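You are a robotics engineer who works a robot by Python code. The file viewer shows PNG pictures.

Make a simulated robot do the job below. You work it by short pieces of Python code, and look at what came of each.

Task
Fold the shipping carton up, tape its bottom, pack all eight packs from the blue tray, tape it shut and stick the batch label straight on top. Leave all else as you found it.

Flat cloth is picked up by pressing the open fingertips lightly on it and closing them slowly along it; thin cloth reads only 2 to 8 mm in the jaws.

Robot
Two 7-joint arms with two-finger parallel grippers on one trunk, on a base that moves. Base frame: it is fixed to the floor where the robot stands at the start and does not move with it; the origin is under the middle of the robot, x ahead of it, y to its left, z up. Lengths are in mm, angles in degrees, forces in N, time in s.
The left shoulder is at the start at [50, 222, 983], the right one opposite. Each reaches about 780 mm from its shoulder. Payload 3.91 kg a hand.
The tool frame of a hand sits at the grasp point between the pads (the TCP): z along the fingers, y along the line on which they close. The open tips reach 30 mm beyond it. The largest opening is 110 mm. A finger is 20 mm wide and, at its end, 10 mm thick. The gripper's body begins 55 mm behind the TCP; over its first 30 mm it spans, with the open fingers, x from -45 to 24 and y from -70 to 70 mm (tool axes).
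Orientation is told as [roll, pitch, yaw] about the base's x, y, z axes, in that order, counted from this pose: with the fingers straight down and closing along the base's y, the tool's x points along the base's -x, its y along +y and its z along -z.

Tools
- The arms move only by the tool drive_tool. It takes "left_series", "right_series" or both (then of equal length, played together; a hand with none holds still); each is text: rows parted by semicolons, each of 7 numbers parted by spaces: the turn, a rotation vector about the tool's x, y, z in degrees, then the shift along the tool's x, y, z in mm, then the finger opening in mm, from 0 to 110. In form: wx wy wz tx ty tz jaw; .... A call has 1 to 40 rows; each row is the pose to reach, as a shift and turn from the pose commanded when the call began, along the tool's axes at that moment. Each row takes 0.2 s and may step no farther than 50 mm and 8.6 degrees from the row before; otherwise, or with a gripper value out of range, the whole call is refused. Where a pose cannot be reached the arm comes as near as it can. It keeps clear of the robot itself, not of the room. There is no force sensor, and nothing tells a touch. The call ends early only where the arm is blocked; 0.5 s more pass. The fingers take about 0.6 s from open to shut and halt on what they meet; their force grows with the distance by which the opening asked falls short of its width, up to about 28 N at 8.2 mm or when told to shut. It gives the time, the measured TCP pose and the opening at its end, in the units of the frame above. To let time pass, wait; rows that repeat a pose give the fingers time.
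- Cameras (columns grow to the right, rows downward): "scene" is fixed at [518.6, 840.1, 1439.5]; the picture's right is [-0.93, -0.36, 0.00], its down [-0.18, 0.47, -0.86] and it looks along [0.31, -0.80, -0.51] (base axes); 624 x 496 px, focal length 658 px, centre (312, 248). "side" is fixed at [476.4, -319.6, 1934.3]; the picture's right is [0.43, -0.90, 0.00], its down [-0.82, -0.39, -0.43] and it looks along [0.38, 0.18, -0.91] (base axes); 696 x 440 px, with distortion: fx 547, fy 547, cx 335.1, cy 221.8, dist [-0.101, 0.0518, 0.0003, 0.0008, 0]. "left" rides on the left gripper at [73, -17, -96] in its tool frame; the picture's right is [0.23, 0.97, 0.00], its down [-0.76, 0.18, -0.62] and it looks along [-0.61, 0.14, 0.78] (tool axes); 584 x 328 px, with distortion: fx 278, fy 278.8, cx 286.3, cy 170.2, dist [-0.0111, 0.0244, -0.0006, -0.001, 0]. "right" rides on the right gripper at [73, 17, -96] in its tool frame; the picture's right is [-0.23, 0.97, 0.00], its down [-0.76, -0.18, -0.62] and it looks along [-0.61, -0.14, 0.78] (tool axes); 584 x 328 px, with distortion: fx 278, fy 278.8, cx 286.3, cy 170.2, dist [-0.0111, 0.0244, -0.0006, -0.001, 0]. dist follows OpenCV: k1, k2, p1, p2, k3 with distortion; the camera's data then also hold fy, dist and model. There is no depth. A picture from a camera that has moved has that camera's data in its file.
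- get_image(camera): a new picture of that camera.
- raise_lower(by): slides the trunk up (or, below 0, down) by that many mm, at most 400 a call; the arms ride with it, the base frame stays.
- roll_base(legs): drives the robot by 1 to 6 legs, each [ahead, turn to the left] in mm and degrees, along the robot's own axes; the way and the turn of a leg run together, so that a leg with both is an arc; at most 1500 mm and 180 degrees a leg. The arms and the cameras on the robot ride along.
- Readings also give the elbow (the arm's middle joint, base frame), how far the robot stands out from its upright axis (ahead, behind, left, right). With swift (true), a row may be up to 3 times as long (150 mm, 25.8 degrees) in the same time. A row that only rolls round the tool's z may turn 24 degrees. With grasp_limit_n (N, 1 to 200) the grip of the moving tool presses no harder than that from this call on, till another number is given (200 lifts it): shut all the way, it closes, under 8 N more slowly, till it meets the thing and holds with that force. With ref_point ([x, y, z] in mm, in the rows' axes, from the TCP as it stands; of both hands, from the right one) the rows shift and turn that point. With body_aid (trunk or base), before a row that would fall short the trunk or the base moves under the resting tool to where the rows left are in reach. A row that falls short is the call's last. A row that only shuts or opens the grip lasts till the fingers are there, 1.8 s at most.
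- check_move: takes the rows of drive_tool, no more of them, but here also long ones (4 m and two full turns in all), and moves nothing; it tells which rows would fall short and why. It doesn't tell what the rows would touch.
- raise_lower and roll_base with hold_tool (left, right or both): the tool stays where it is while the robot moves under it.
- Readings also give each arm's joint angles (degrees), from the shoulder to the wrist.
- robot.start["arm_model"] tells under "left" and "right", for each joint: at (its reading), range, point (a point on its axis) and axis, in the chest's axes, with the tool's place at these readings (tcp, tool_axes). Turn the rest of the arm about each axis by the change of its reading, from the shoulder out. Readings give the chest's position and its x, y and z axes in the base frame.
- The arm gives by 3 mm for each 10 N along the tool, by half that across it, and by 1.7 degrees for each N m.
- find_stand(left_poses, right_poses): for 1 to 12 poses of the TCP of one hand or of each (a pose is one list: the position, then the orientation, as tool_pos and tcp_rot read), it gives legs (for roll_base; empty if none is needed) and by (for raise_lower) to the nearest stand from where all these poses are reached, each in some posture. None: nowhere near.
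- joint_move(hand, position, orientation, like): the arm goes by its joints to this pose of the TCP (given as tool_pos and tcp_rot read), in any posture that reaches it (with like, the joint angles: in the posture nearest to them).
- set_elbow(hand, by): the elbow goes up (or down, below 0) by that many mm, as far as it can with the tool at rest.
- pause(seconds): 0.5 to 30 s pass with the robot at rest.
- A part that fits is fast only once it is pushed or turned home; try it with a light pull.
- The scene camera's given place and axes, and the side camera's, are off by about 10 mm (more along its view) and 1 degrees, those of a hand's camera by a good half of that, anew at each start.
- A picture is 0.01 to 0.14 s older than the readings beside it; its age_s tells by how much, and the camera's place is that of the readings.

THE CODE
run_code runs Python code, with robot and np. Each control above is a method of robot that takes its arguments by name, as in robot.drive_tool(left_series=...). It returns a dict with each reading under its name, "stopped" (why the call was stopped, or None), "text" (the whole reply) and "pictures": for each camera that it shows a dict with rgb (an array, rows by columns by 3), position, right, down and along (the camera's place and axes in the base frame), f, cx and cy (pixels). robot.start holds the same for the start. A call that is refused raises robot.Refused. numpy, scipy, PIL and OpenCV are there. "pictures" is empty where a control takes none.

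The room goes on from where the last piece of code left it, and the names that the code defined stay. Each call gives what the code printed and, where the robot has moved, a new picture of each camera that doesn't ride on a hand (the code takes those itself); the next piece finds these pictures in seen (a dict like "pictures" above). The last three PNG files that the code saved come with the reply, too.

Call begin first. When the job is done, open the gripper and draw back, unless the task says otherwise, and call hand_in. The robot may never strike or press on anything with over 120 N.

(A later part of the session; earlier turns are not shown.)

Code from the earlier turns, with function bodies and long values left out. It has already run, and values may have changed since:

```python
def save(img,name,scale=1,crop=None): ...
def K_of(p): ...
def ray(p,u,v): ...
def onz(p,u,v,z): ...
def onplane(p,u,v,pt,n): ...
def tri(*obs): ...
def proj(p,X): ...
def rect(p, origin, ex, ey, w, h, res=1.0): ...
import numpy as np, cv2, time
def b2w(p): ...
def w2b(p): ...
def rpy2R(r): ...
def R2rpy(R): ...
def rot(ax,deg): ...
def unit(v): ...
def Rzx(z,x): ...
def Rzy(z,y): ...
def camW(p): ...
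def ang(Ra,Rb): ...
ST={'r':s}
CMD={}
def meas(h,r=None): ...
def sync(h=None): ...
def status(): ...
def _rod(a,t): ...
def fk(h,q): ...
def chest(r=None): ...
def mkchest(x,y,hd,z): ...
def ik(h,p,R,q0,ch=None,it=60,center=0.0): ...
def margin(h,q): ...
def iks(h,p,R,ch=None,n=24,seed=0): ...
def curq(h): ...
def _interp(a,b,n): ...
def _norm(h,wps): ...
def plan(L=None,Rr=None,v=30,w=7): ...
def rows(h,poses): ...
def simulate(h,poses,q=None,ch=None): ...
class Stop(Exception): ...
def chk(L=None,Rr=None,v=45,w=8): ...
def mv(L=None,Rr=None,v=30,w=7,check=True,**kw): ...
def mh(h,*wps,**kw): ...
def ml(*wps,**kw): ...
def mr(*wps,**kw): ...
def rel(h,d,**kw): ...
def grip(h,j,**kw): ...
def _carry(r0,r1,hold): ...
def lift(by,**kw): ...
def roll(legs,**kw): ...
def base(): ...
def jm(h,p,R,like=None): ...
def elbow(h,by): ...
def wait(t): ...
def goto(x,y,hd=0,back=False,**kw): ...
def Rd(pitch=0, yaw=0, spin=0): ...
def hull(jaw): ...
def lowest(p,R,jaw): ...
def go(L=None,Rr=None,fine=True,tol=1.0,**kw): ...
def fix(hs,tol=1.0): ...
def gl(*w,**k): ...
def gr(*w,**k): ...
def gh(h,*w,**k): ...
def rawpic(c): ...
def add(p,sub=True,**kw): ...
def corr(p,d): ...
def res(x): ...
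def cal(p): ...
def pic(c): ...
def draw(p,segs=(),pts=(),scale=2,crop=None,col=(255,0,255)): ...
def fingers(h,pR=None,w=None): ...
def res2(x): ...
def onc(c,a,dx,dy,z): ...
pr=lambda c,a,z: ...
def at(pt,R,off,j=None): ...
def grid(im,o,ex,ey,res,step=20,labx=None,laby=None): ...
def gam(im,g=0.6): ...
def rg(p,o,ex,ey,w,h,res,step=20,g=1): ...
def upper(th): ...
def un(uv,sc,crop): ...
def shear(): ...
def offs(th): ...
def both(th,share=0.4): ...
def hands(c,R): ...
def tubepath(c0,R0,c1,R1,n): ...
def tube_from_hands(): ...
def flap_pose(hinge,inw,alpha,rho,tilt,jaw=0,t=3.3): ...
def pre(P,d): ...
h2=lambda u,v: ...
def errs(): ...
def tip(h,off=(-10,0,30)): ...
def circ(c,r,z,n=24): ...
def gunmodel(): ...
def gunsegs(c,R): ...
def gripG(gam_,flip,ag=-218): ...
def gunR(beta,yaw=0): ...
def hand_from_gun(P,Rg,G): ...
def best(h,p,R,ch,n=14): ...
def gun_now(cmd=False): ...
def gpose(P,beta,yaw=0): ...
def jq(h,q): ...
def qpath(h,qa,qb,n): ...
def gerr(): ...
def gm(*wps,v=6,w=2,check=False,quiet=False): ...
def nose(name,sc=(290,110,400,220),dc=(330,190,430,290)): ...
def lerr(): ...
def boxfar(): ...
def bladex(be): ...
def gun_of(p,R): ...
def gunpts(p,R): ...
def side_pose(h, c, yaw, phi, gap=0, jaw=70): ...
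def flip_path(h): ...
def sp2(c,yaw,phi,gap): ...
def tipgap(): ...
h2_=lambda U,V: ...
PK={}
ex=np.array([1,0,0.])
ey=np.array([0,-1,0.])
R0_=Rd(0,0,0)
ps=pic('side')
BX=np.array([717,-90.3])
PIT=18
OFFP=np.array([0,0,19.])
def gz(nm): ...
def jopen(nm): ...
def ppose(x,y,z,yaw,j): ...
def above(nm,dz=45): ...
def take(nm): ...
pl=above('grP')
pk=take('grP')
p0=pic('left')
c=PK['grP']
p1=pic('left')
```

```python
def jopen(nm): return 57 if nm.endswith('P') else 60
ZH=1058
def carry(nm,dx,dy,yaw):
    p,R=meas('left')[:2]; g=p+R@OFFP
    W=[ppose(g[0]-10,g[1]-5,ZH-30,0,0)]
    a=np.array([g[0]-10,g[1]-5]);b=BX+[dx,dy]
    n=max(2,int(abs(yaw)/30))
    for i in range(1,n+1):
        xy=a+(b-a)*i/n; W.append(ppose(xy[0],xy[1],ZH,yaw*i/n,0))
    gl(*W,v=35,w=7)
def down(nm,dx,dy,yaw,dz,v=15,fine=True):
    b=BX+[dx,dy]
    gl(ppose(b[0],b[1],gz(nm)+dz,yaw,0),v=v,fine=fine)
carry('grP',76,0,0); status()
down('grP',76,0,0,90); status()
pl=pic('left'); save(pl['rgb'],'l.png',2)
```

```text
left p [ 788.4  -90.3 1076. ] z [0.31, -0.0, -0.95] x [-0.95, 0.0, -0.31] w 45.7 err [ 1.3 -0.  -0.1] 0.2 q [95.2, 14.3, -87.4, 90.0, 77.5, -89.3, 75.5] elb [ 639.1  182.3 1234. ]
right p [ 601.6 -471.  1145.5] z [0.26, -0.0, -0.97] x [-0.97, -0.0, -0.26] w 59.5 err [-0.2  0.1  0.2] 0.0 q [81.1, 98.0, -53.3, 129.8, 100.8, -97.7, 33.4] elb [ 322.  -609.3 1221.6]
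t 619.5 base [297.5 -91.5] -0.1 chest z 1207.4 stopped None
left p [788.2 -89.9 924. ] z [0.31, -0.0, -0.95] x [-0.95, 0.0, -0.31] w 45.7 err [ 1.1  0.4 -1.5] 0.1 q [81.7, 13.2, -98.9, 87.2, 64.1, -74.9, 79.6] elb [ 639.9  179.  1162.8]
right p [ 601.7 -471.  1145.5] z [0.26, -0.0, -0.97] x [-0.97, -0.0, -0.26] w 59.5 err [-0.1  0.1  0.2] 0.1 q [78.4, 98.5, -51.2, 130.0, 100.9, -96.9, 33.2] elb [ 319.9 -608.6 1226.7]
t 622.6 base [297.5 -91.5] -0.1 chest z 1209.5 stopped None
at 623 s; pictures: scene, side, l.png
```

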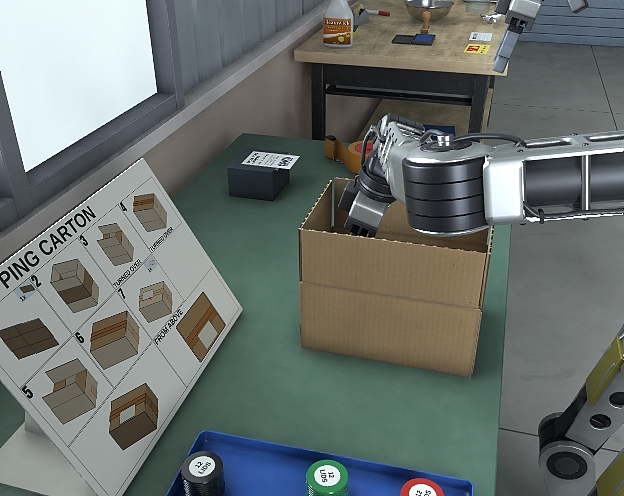

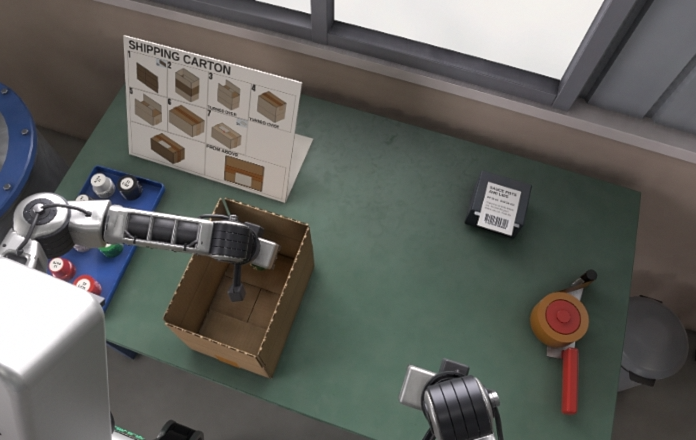

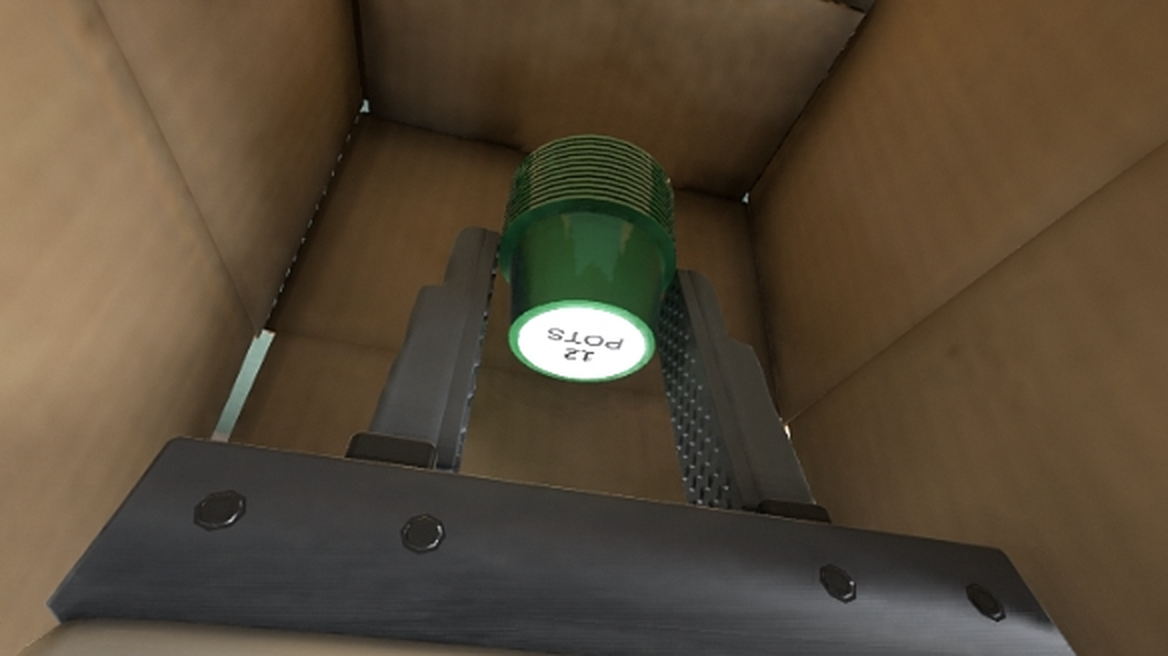

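```python
def elb():
    q=np.array(curq('left'));p,R=meas('left')[:2]
    return ik('left',p,R,q,chest())[2]
EDG=np.array([[BX[0]+x,BX[1]+s*91,994] for x in np.linspace(-131,131,40) for s in (1,-1)]+[[BX[0]+s*131,BX[1]+y,994] for y in np.linspace(-91,91,30) for s in (1,-1)])
def fclear():
    p,R=meas('left')[:2]; w=p-190*R[:,2]; e=elb(); d=e-w
    t=np.clip((EDG-w)@d/(d@d),0,1); return round(float(np.linalg.norm(EDG-w-t[:,None]*d,axis=1).min()),1), np.round(e)
elbow('left',30); print(fclear())
down('grP',76,0,0,40,fine=False); print(fclear())
down('grP',76,0,0,12); print(fclear())
ml(ppose(BX[0]+76,BX[1],gz('grP')+4,0,0),v=3,check=False); errs(); print(fclear())
p0=pic('left')
grip('left',57)
p1=pic('left')
save(np.hstack([p0['rgb'][20:260,170:400],p1['rgb'][20:260,170:400]]),'l.png',3)
status()
```

```text
(133.4, array([ 643.,  171., 1192.]))
(95.0, array([ 640.,  164., 1168.]))
(69.9, array([ 637.,  156., 1148.]))
(63.6, array([ 636.,  154., 1143.]))
left p [786.1 -91.6 838.6] z [0.32, -0.0, -0.95] x [-0.95, 0.0, -0.32] w 57.0 err [-1.  -1.3 -0.9] 0.6 q [77.5, 8.2, -111.4, 78.2, 61.4, -61.3, 83.4] elb [ 636.5  152.5 1143.1]
right p [ 601.6 -471.1 1145.5] z [0.26, -0.0, -0.97] x [-0.97, -0.0, -0.26] w 59.5 err [-0.2  0.   0.2] 0.0 q [81.9, 98.6, -55.6, 130.4, 100.0, -96.5, 33.2] elb [ 322.3 -610.7 1228.7]
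t 628.1 base [297.5 -91.5] -0.1 chest z 1214.8 stopped None
at 628 s; pictures: scene, side, l.png
```

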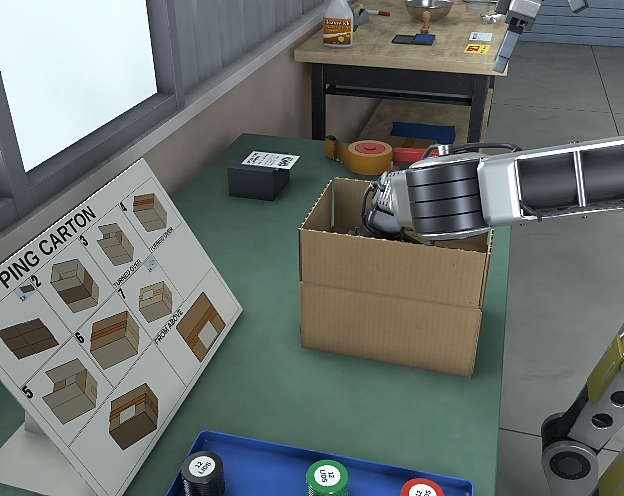

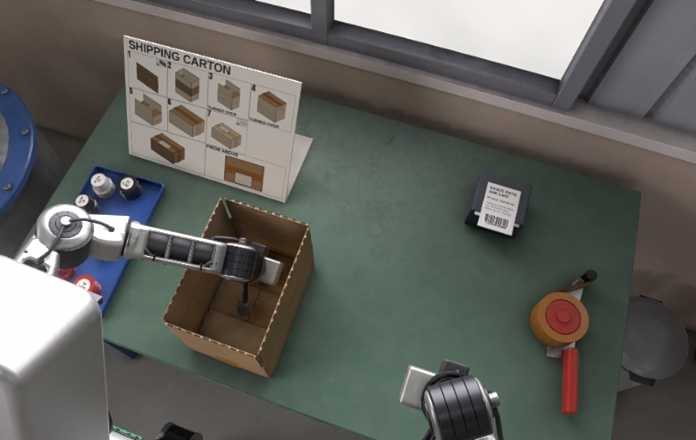

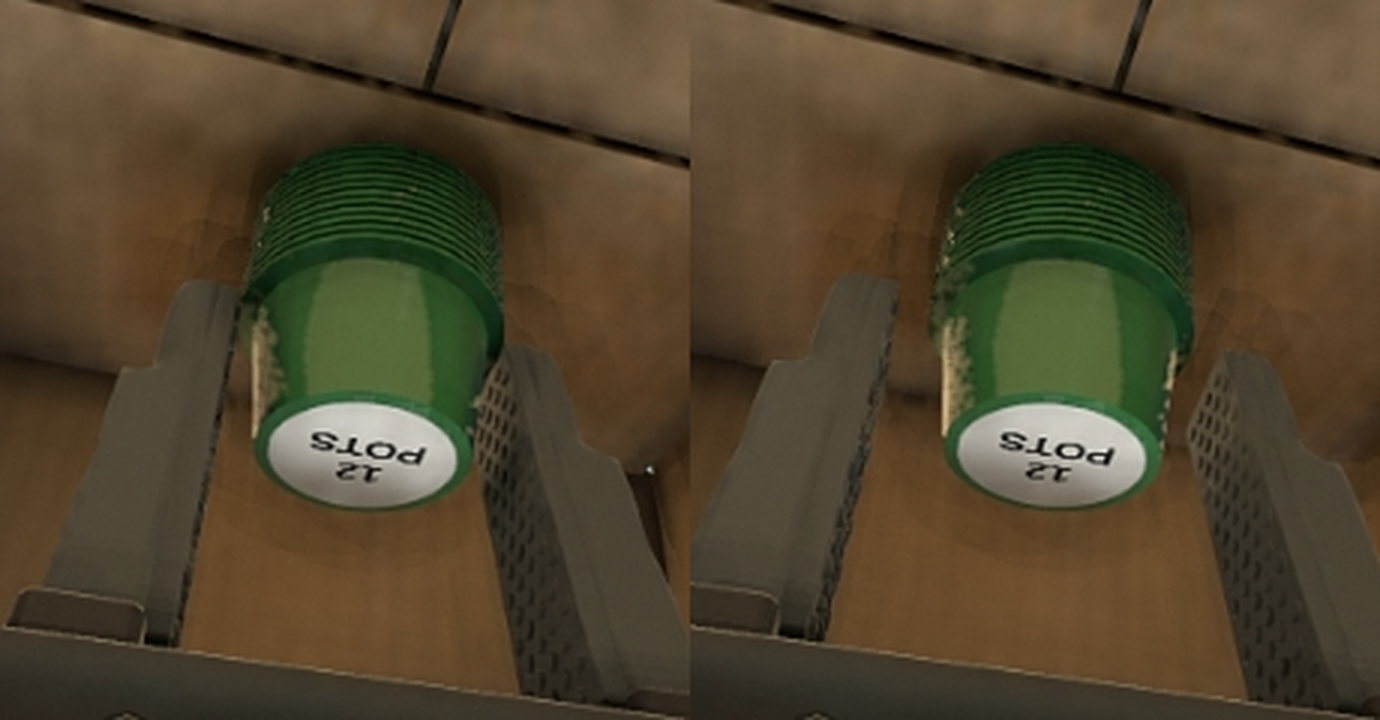

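```python
def out(nm,dx,dy,yaw):
    b=BX+[dx,dy]; j=jopen(nm)
    gl(ppose(b[0],b[1],gz(nm)+60,yaw,j),v=15,fine=False)
    gl(ppose(b[0],b[1],ZH,yaw,j),v=30,fine=False)
def back(nm,dx,dy,yaw):
    a=BX+[dx,dy];b=PK[nm][:2];n=max(2,int(abs(yaw)/30));W=[]
    for i in range(1,n+1):
        xy=a+(b-[10,5]-a)*i/n; W.append(ppose(xy[0],xy[1],ZH-(30 if i==n else 0),yaw*(1-i/n),jopen(nm)))
    gl(*W,v=40,w=8,fine=False)
def pickup(nm):
    pl=above(nm); c=PK[nm]
    im=draw(pl,[circ(c[:2],17.5 if nm.endswith('P') else 24.2,c[2])],scale=2,crop=(150,0,450,220))
    take(nm); w=robot_w('left'); print(nm,'width',w)
    if not 42<w<51: raise Stop('width')
    gl(ppose(c[0],c[1],gz(nm)+60,0,0),v=15,fine=False)
    return im
def robot_w(h): return gerr()[3] if h=='right' else lerr_w()
print(ST.keys() if isinstance(ST,dict) else type(ST))
```

```text
dict_keys(['r'])
at 628 s; pictures: none, as the robot has not moved
```

```python
r=ST['r']; print({k:(v if not isinstance(v,(dict,str)) else type(v)) for k,v in r.items() if k not in('pictures','text')})
for k in r:
    if isinstance(r[k],dict) and k!='pictures': print(k,r[k])
```

```text
{'stopped': None, 'time': 628.1, 'left_tool_pos': [791.4, -8.9, 838.6], 'left_tcp_rot': [-0.2, -18.5, 5.8], 'left_width': 57.0, 'left_joint angles': [77.5, 8.2, -111.4, 78.2, 61.4, -61.3, 83.4], 'left_elbow': [617.1, 218.2, 1143.1], 'right_tool_pos': [647.5, -405.6, 1145.5], 'right_tcp_rot': [-0.1, -15.1, 6.1], 'right_width': 59.5, 'right_joint angles': [81.9, 98.6, -55.6, 130.4, 100.0, -96.5, 33.2], 'right_elbow': [384.4, -573.7, 1228.7], "left joints allow a turn about the tool's z of": [260.0, -140.0], 'trunk travel left (down, up)': [-456.0, 26.0], 'robot x, y, heading': [305.4, -59.9, 5.9], 'stands out': [513.0, 293.0, 314.0, 583.0], 'chest position':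 [305.3, -60.4, 1214.8], 'chest axes': [[0.9947, 0.1028, 0.0], [-0.1028, 0.9947, 0.0], [0.0, 0.0, 1.0]]}
at 628 s; pictures: none, as the robot has not moved
```

```python
def robot_w(h): return ST['r'][h+'_width']
def put(nm,dx,dy,yaw,dzf):
    down(nm,dx,dy,yaw,130,v=20)
    for i in range(2):
        e=fclear()[1][2]
        if e<1205: elbow('left',float(min(80,1215-e)))
    print('hover',fclear(),np.round(curq('left')))
    down(nm,dx,dy,yaw,55,fine=False); f=fclear(); print(f)
    if f[0]<88: raise Stop('forearm')
    down(nm,dx,dy,yaw,14); print(fclear())
    ml(ppose(BX[0]+dx,BX[1]+dy,gz(nm)+dzf,yaw,0),v=3,check=False); print(fclear(), meas('left')[0]-CMD['left'][0])
    p0=pic('left'); grip('left',jopen(nm)); p1=pic('left')
    return np.hstack([p0['rgb'][0:240,130:450],p1['rgb'][0:240,130:450]])
out('grP',76,0,0); back('redP',76,0,0)
im=pickup('redP'); save(im,'a.png')
carry('redP',14,0,0)
save(put('redP',14,0,0,1),'b.png',2)
out('redP',14,0,0); status()
```

```text
redP width 45.7
hover (167.5, array([ 640.,  192., 1207.])) [  91.   16. -103.  104.   69.  -78.   92.]
(103.2, array([ 639.,  181., 1166.]))
(69.7, array([ 637.,  173., 1144.]))
(58.1, array([ 635.,  173., 1135.])) [0.7 2.  0.1]
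left p [ 725.7  -92.  1077. ] z [0.31, -0.0, -0.95] x [-0.95, 0.0, -0.31] w 56.9 err [ 0.5 -1.7  0.9] 0.2 q [101.3, 16.5, -92.7, 103.9, 82.6, -87.0, 87.6] elb [ 632.9  198.5 1263. ]
right p [ 601.6 -471.  1145.6] z [0.26, -0.0, -0.97] x [-0.97, -0.0, -0.26] w 59.5 err [-0.2  0.1  0.3] 0.1 q [81.4, 98.1, -53.7, 129.9, 100.7, -97.6, 33.3] elb [ 322.2 -608.7 1224.9]
t 658.4 base [297.5 -91.5] -0.1 chest z 1209.5 stopped None
at 658 s; pictures: scene, side, a.png, b.png
```

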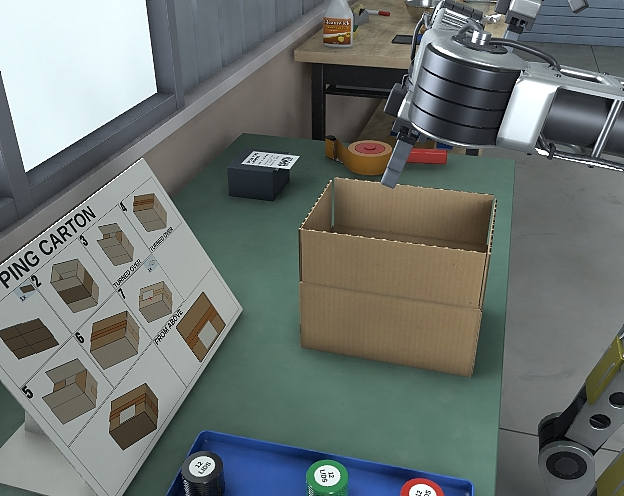

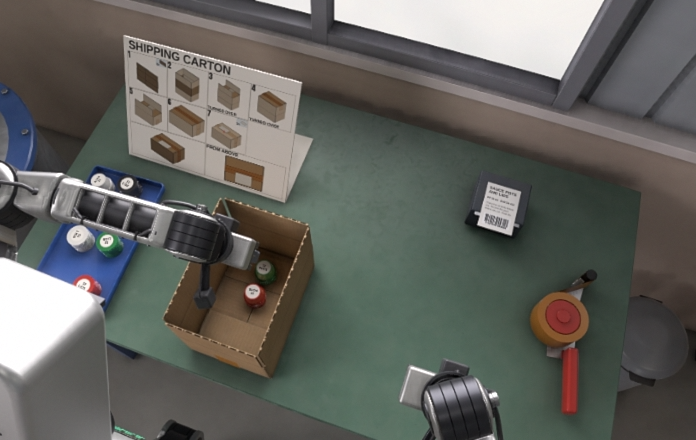

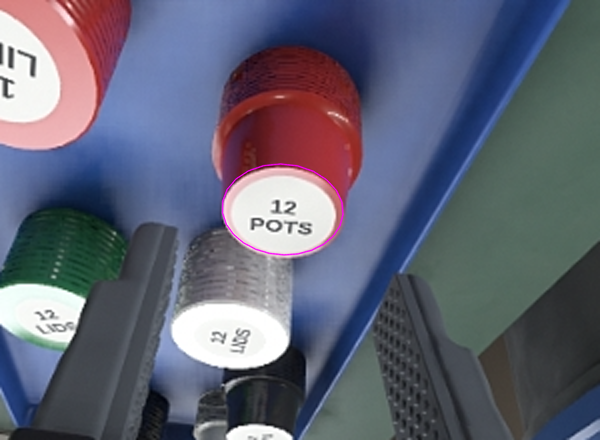

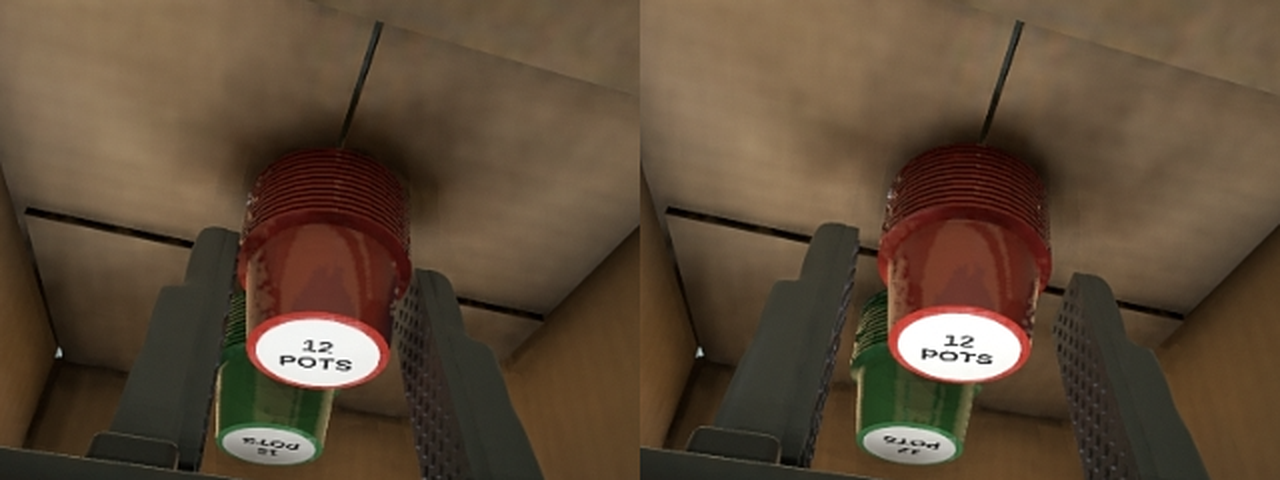

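```python
back('blP',14,0,0)
im=pickup('blP'); save(im,'a.png')
carry('blP',-99,0,-180); status()
pl=pic('left'); save(pl['rgb'],'l.png',2)
```

```text
blP width 45.7
Traceback (most recent call last):
  File "code129", line 4, in <module>
    carry('blP',-99,0,-180); status()
    ~~~~~^^^^^^^^^^^^^^^^^^
  File "code124", line 11, in carry
    gl(*W,v=35,w=7)
    ~~^^^^^^^^^^^^^
Stop: CHECK: left hand would fall short: row 28 (row 28: joint 5, 7 at its end (1 is at the shoulder); short by 5.0 mm and 61.0 degrees; another posture of the arm reaches the last pose; with body_aid the robot looks for a place from which the rows are in reach)
at 668 s; pictures: scene, side, a.png
```

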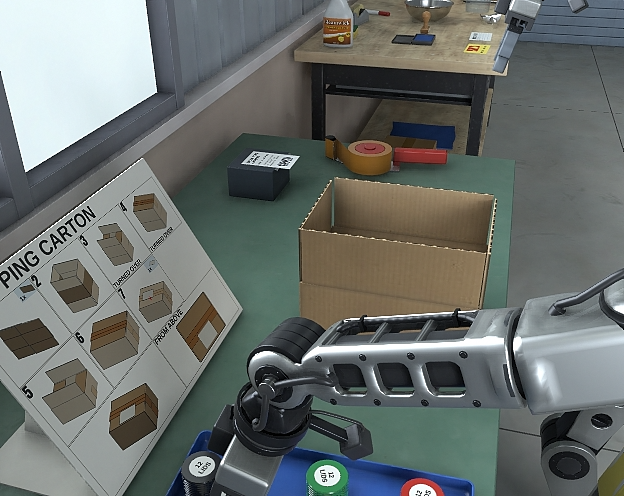

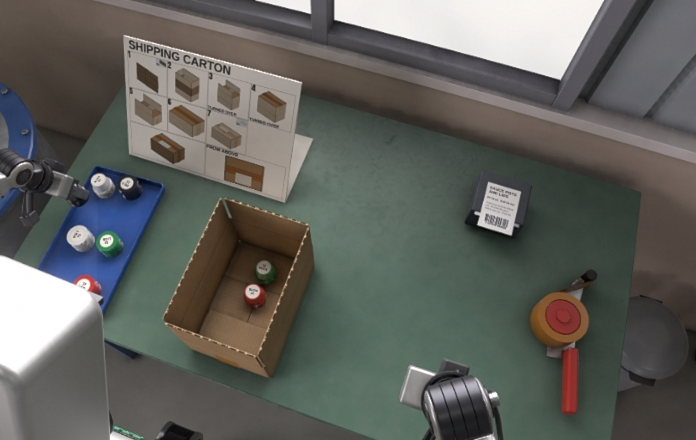

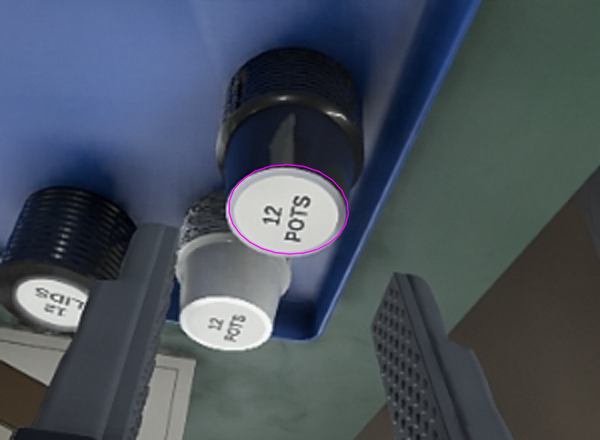

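```python
def carry(nm,dx,dy,yaw):
    p,R=meas('left')[:2]; g=p+R@OFFP
    W=[ppose(g[0]-10,g[1]-5,ZH-30,0,0)]
    a=np.array([g[0]-10,g[1]-5]);b=BX+[dx,dy]
    n=max(2,int(abs(yaw)/30))
    for i in range(1,n+1):
        xy=a+(b-a)*i/n; W.append(ppose(xy[0],xy[1],ZH,yaw*i/n,0))
    if abs(yaw)>120:
        gl(*W[:4],v=35,w=7,fine=False); W=W[4:]
    gl(*W,v=35,w=7)
def back(nm,dx,dy,yaw):
    a=BX+[dx,dy];b=PK[nm][:2];n=max(2,int(abs(yaw)/30));W=[]
    for i in range(1,n+1):
        xy=a+(b-[10,5]-a)*i/n; W.append(ppose(xy[0],xy[1],ZH-(30 if i==n else 0),yaw*(1-i/n),jopen(nm)))
    if abs(yaw)>120:
        gl(*W[:3],v=40,w=8,fine=False); W=W[3:]
    gl(*W,v=40,w=8,fine=False)
carry('blP',-99,0,-180); status()
pl=pic('left'); save(pl['rgb'],'l.png',2)
```

```text
left p [ 623.1  -91.8 1075.7] z [-0.31, 0.0, -0.95] x [0.95, -0.0, -0.31] w 45.7 err [-0.8 -1.5 -0.4] 0.3 q [92.6, 15.9, -85.0, 101.0, 111.6, -96.3, -92.9] elb [ 638.9  193.2 1230.8]
right p [ 601.5 -471.2 1145.5] z [0.26, -0.0, -0.97] x [-0.97, -0.0, -0.26] w 59.5 err [-0.2 -0.1  0.2] 0.0 q [81.8, 98.6, -55.4, 130.4, 100.0, -96.5, 33.2] elb [ 318.8 -612.3 1230.8]
t 676.6 base [297.5 -91.5] -0.1 chest z 1214.7 stopped None
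at 677 s; pictures: scene, side, l.png
```

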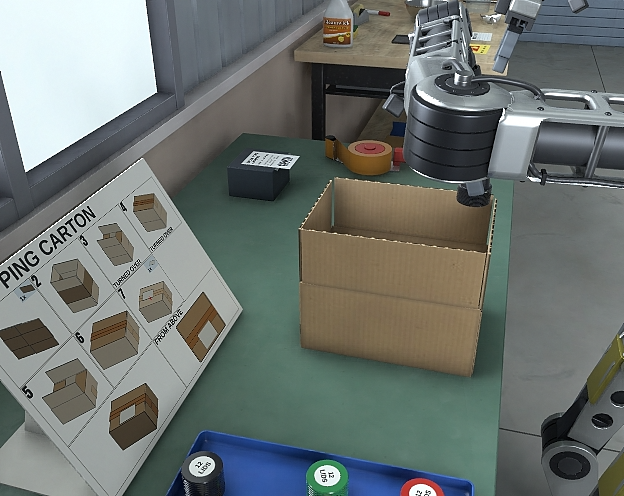

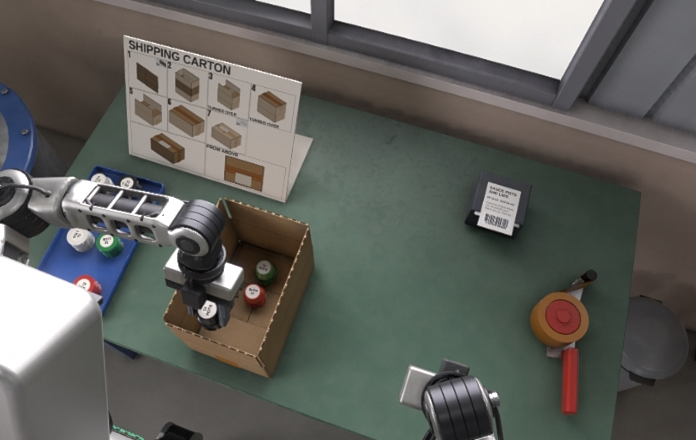

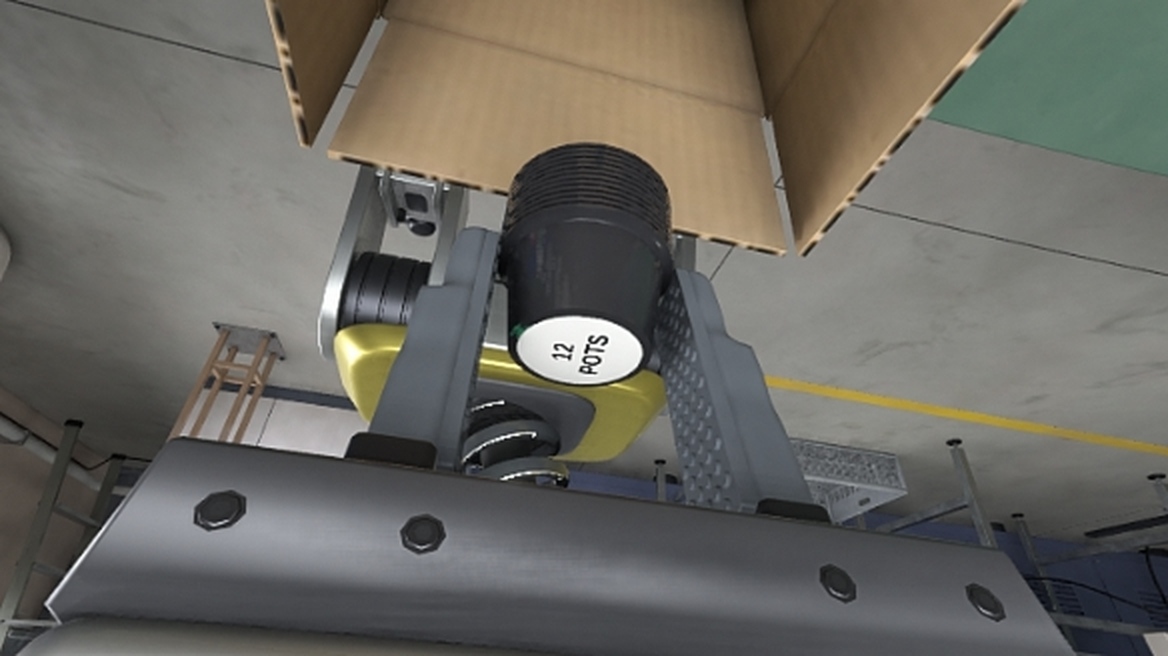

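```python
def put(nm,dx,dy,yaw,dzf,ax=0,ay=0):
    if ax or ay: down(nm,dx+ax,dy+ay,yaw,ZH-gz(nm),fine=False)
    down(nm,dx+ax,dy+ay,yaw,130,v=20)
    for i in range(2):
        e=fclear()[1][2]
        if e<1205: elbow('left',float(min(80,1215-e)))
    print('hover',fclear(),np.round(curq('left')))
    down(nm,dx+ax,dy+ay,yaw,62,fine=False); f=fclear(); print(f)
    if f[0]<92: raise Stop('forearm')
    if ax or ay: down(nm,dx,dy,yaw,60,v=8)
    down(nm,dx,dy,yaw,14,v=10); print(fclear())
    ml(ppose(BX[0]+dx,BX[1]+dy,gz(nm)+dzf,yaw,0),v=3,check=False); print(fclear(), meas('left')[0]-CMD['left'][0])
    p0=pic('left'); grip('left',jopen(nm)); p1=pic('left')
    return np.hstack([p0['rgb'][0:240,130:450],p1['rgb'][0:240,130:450]])
def out(nm,dx,dy,yaw,ax=0,ay=0):
    b=BX+[dx,dy]; j=jopen(nm)
    gl(ppose(b[0],b[1],gz(nm)+45,yaw,j),ppose(b[0]+ax,b[1]+ay,gz(nm)+70,yaw,j),v=15,fine=False)
    gl(ppose(b[0]+ax,b[1]+ay,ZH,yaw,j),v=30,fine=False)
save(put('blP',-99,0,-180,4.5,20,0),'b.png',2)
out('blP',-99,0,-180,20,0)
back('whP',-79,0,-180)
pl=above('whP'); c=PK['whP']
save(draw(pl,[circ(c[:2],17.5,c[2]),circ(PK['blL'][:2],24.2,821.5)],scale=2),'a.png'); status()
ps=pic('side'); save(rg(ps,np.array([560,35,834.]),ex,ey,320,250,0.35),'d.png')
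```

```text
hover (168.2, array([ 641.,  185., 1212.])) [  91.   14. -103.   95.  108.  -80. -103.]
(112.5, array([ 640.,  175., 1177.]))
(69.1, array([ 636.,  169., 1148.]))
(62.8, array([ 635.,  166., 1143.])) [ 1.8 -0.1 -0.6]
left p [860.5 363.3 879.5] z [0.31, -0.0, -0.95] x [-0.95, 0.0, -0.31] w 56.9 err [-0.1 -0.4 -1. ] 0.3 q [84.0, 53.1, -113.9, 58.2, 101.8, -45.6, 3.5] elb [ 540.7  358.2 1185.6]
right p [ 600.9 -470.3 1145.5] z [0.26, -0.0, -0.97] x [-0.97, -0.0, -0.26] w 59.5 err [-0.8  0.8  0.2] 0.1 q [83.0, 98.4, -56.0, 130.3, 100.2, -97.1, 33.3] elb [ 323.4 -609.2 1228. ]
t 699.7 base [297.5 -91.5] -0.1 chest z 1211.9 stopped None
at 700 s; pictures: scene, side, b.png, a.png, d.png
```

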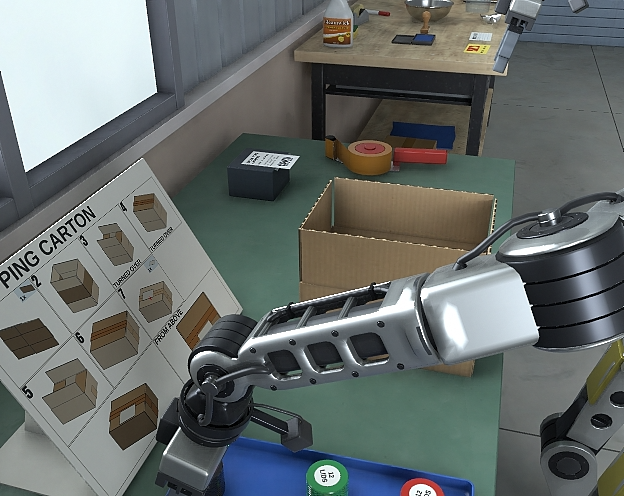

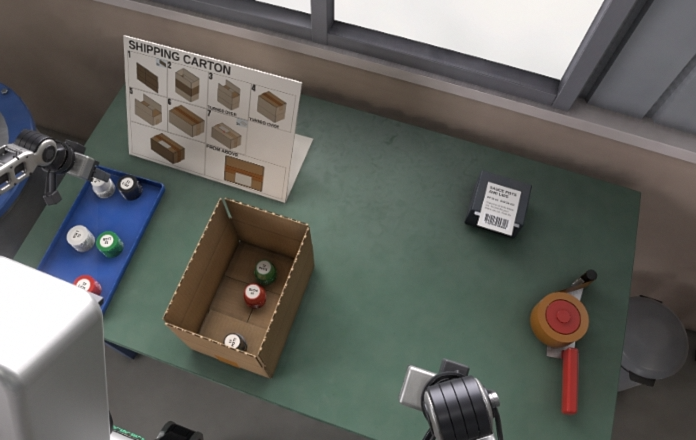

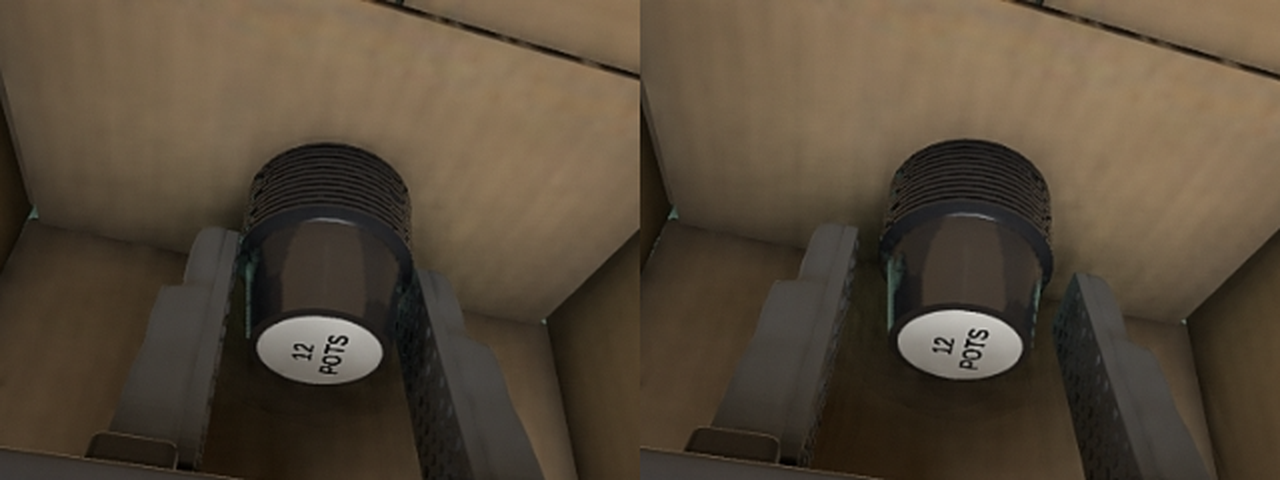

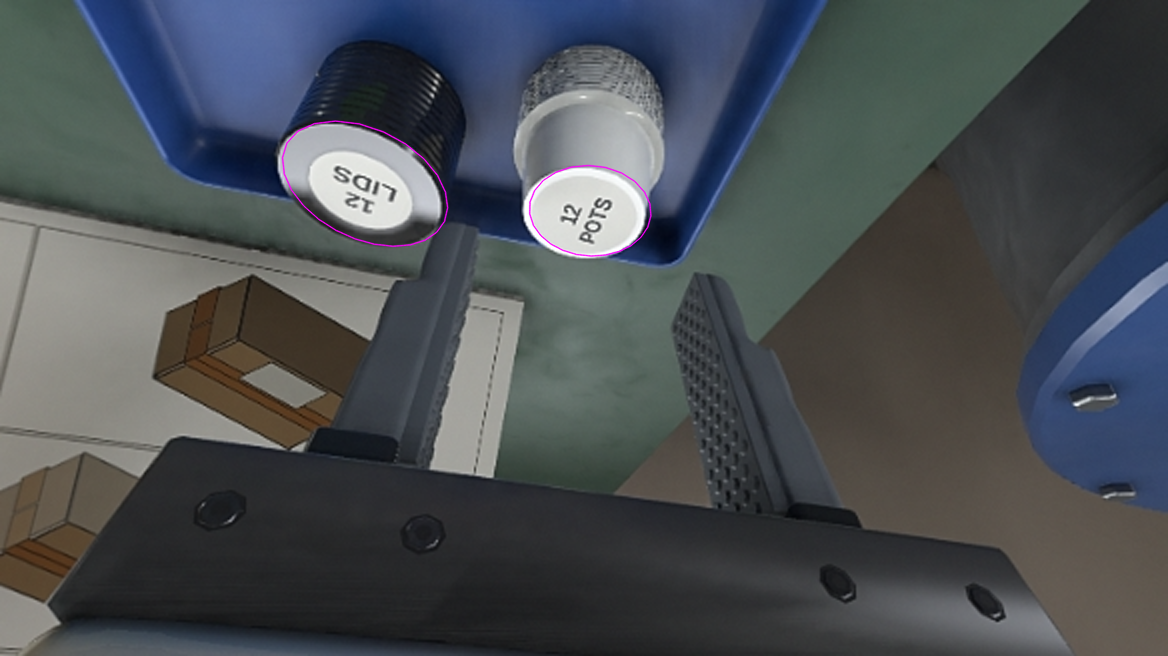

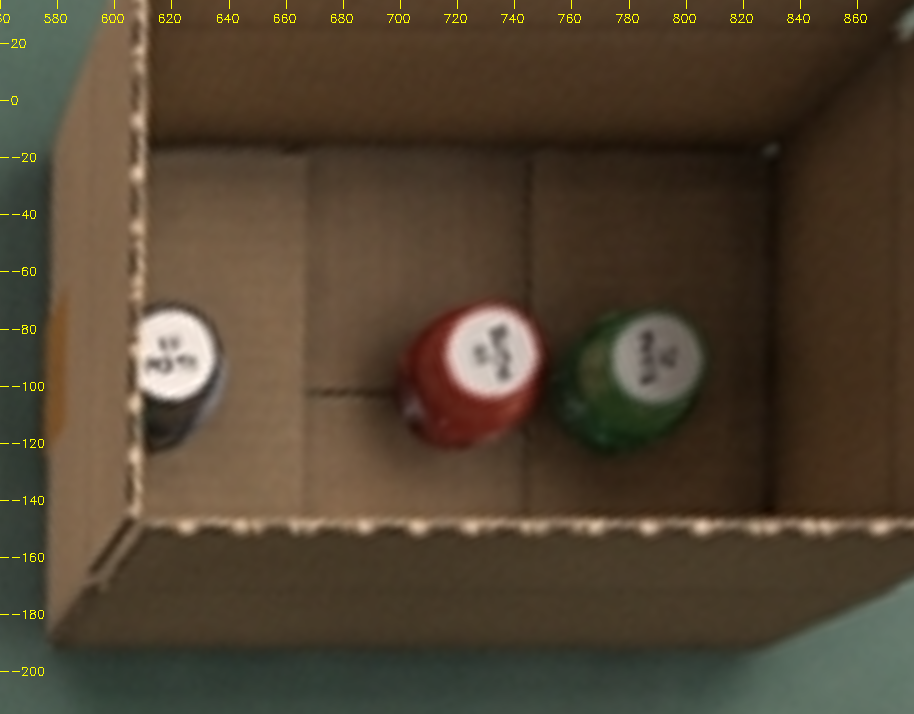

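```python
c=PK['whP']
gl(ppose(c[0],c[1]+0.3,gz('whP'),0,54),v=8)
grip('left',0,grasp_limit_n=10); print(robot_w('left'))
gl(ppose(c[0],c[1],gz('whP')+60,0,0),v=15,fine=False)
carry('whP',-46.5,0,-180)
save(put('whP',-46.5,0,-180,4.0),'b.png',2)
out('whP',-46.5,0,-180)
back('blL',-46.5,0,-180)
ps=pic('side'); save(rg(ps,np.array([560,35,834.]),ex,ey,320,250,0.35),'d.png')
status()
```

```text
45.7
hover (168.2, array([ 642.,  175., 1206.])) [  89.   13. -102.   87.  107.  -83. -108.]
(110.5, array([ 641.,  169., 1174.]))
(70.6, array([ 637.,  159., 1144.]))
(63.0, array([ 635.,  156., 1138.])) [-0.5  0.9  0.5]
left p [ 870.1  291.7 1045. ] z [0.32, -0.01, -0.95] x [-0.95, 0.0, -0.32] w 59.8 err [ 2.3 -1.1 -1.1] 0.5 q [105.8, 54.4, -113.0, 74.6, 95.8, -65.4, 19.2] elb [ 532.7  363.4 1256.7]
right p [ 601.  -470.3 1145.3] z [0.26, -0.0, -0.97] x [-0.97, -0.0, -0.26] w 59.5 err [-0.7  0.8  0. ] 0.1 q [82.5, 98.5, -55.8, 130.3, 100.2, -96.9, 33.2] elb [ 321.4 -611.3 1227.7]
t 730.3 base [297.5 -91.5] -0.1 chest z 1213.9 stopped None
at 730 s; pictures: scene, side, b.png, d.png
```

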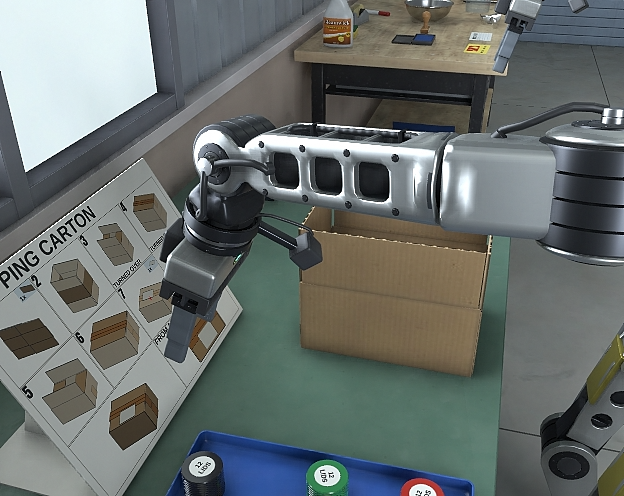

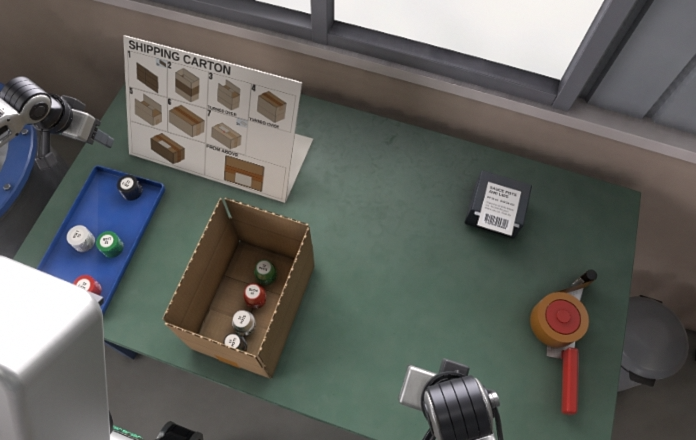

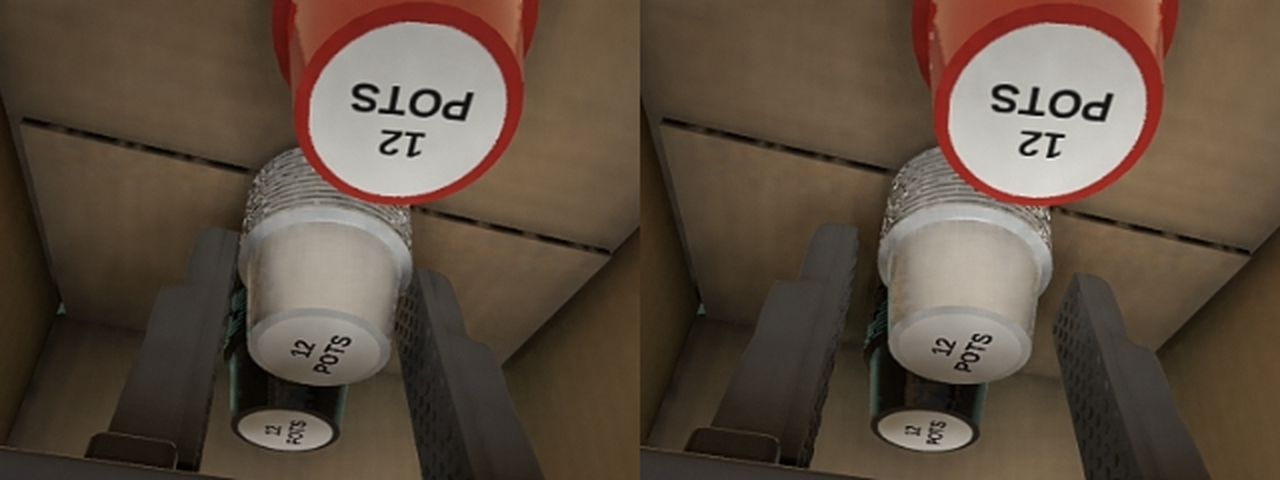

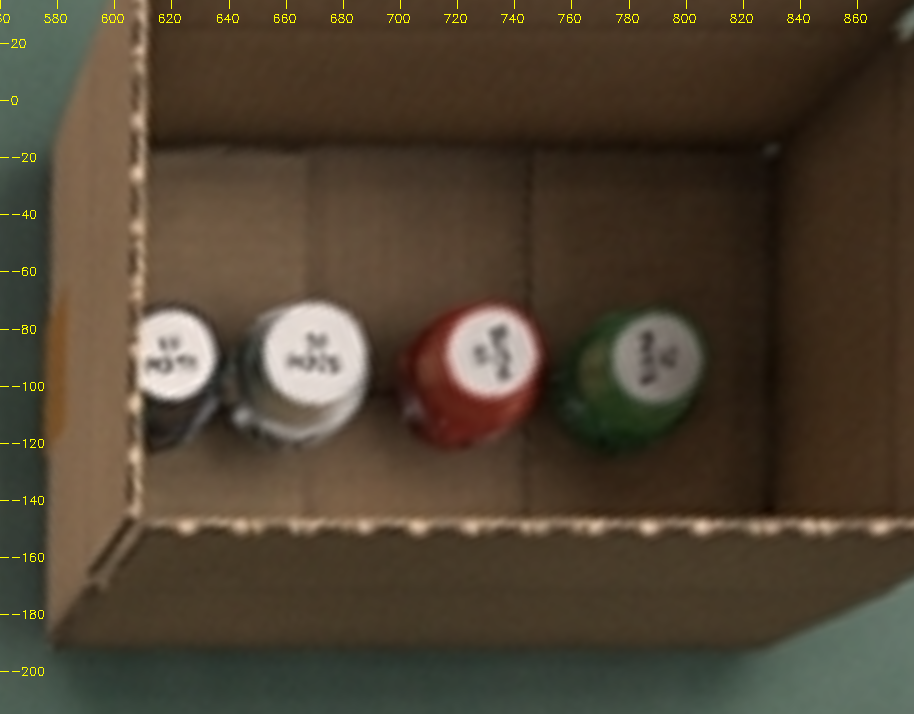

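```python
def fcl(p,R,e):
    w=p-190*R[:,2]; d=e-w
    t=np.clip((EDG-w)@d/(d@d),0,1); return round(float(np.linalg.norm(EDG-w-t[:,None]*d,axis=1).min()),1)
for xb in [297,230,180]:
  ch=mkchest(xb,-91.5,0,1213)
  for dx,dy,yaw,q7 in [(48,56,90,160),(-48,56,90,160),(48,-56,-90,0),(-48,-56,-90,0)]:
    for q3 in [-115,-95]:
        p,R,_=ppose(BX[0]+dx,BX[1]+dy,gz('blL')+4,yaw,0)
        r=ik('left',p,R,np.array([78,10,q3,80,70,-70,q7],float),ch)
        print(xb,dx,dy,np.round(r[0]),round(r[1],1),np.round(r[2]),fcl(p,R,r[2]))
```

```text
297 48 56 [  78.    3. -113.   65.   81.  -80.  157.] 0.0 [ 637.  126. 1143.] 67.5
297 48 56 [  74.    4. -105.   65.   74.  -85.  156.] 0.0 [ 632.  133. 1124.] 61.6
297 -48 56 [ 62.  13. -95.  90.  60. -98. 171.] 0.0 [ 607.  177. 1074.] 41.7
297 -48 56 [ 62.  13. -94.  90.  59. -98. 171.] 0.1 [ 606.  177. 1072.] 40.9
297 48 -56 [  72.    8. -102.   68.   87.  -55.  -31.] 0.2 [ 628.  152. 1116.] 52.0
297 48 -56 [ 67.   8. -94.  68.  81. -59. -31.] 0.2 [ 621.  155. 1096.] 46.9
297 -48 -56 [  73.   14. -107.   93.   73.  -52.   -6.] 0.0 [ 625.  184. 1119.] 49.8
297 -48 -56 [  66.   15. -100.   93.   69.  -58.   -9.] 0.0 [ 613.  191. 1092.] 42.9
230 48 56 [  74.   -8. -111.   34.   84.  -80.  137.] 0.0 [ 559.   70. 1127.] 72.7
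230 48 56 [  72.   -8. -104.   34.   76.  -82.  137.] 0.0 [ 557.   72. 1119.] 69.6
230 -48 56 [  78.    5. -113.   74.   79.  -81.  164.] 0.1 [ 570.  140. 1144.] 66.1
230 -48 56 [  74.    7. -106.   74.   73.  -86.  162.] 0.0 [ 564.  147. 1123.] 59.6
230 48 -56 [ 70.  -3. -96.  39.  95. -60. -51.] 0.1 [ 558.   96. 1110.] 57.4
230 48 -56 [ 67.  -3. -89.  39.  88. -62. -51.] 0.1 [ 554.   96. 1100.] 54.6
230 -48 -56 [  72.   10. -103.   76.   83.  -53.  -23.] 0.1 [ 561.  166. 1118.] 51.2
230 -48 -56 [ 67.  11. -96.  76.  77. -59. -24.] 0.0 [ 552.  169. 1096.] 45.4
180 48 56 [  73.  -13. -111.   20.   86.  -77.  128.] 25.0 [ 502.   47. 1124.] 76.4
180 48 56 [  72.  -12. -104.   20.   78.  -78.  128.] 24.9 [ 501.   49. 1119.] 74.8
180 -48 56 [  77.    0. -112.   57.   82.  -80.  152.] 0.0 [ 519.  114. 1139.] 68.6
180 -48 56 [  74.    2. -105.   57.   75.  -84.  151.] 0.0 [ 514.  119. 1124.] 63.4
180 48 -56 [ 69. -19. -90.   3. 101. -64. -74.] 21.3 [ 487.   15. 1114.] 73.7
180 48 -56 [ 69. -19. -83.   3.  94. -64. -74.] 21.4 [ 487.   15. 1115.] 74.0
180 -48 -56 [  71.    5. -100.   60.   90.  -56.  -37.] 0.0 [ 511.  139. 1113.] 52.9
180 -48 -56 [ 67.   6. -93.  60.  83. -60. -37.] 0.0 [ 505.  141. 1097.] 48.3
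at 730 s; pictures: none, as the robot has not moved
```

```python
im=pickup('blL'); save(im,'a.png')
carry('blL',47,-50,-90)
lift(20)
down('blL',47,-50,-90,130,v=20)
elbow('left',50)
print(fclear(),np.round(curq('left')))
down('blL',47,-50,-90,70,fine=False); print(fclear())
pl=pic('left'); save(pl['rgb'],'l.png',2)
ps=pic('side'); save(ps['rgb'],'d.png',4,(130,170,340,390))
```

```text
blL width 48.5
(165.4, array([ 644.,  155., 1267.])) [  97.    8. -120.   80.  113.  -47.  -28.]
(115.7, array([ 646.,  141., 1232.]))
at 748 s; pictures: scene, side, a.png, l.png, d.png
```

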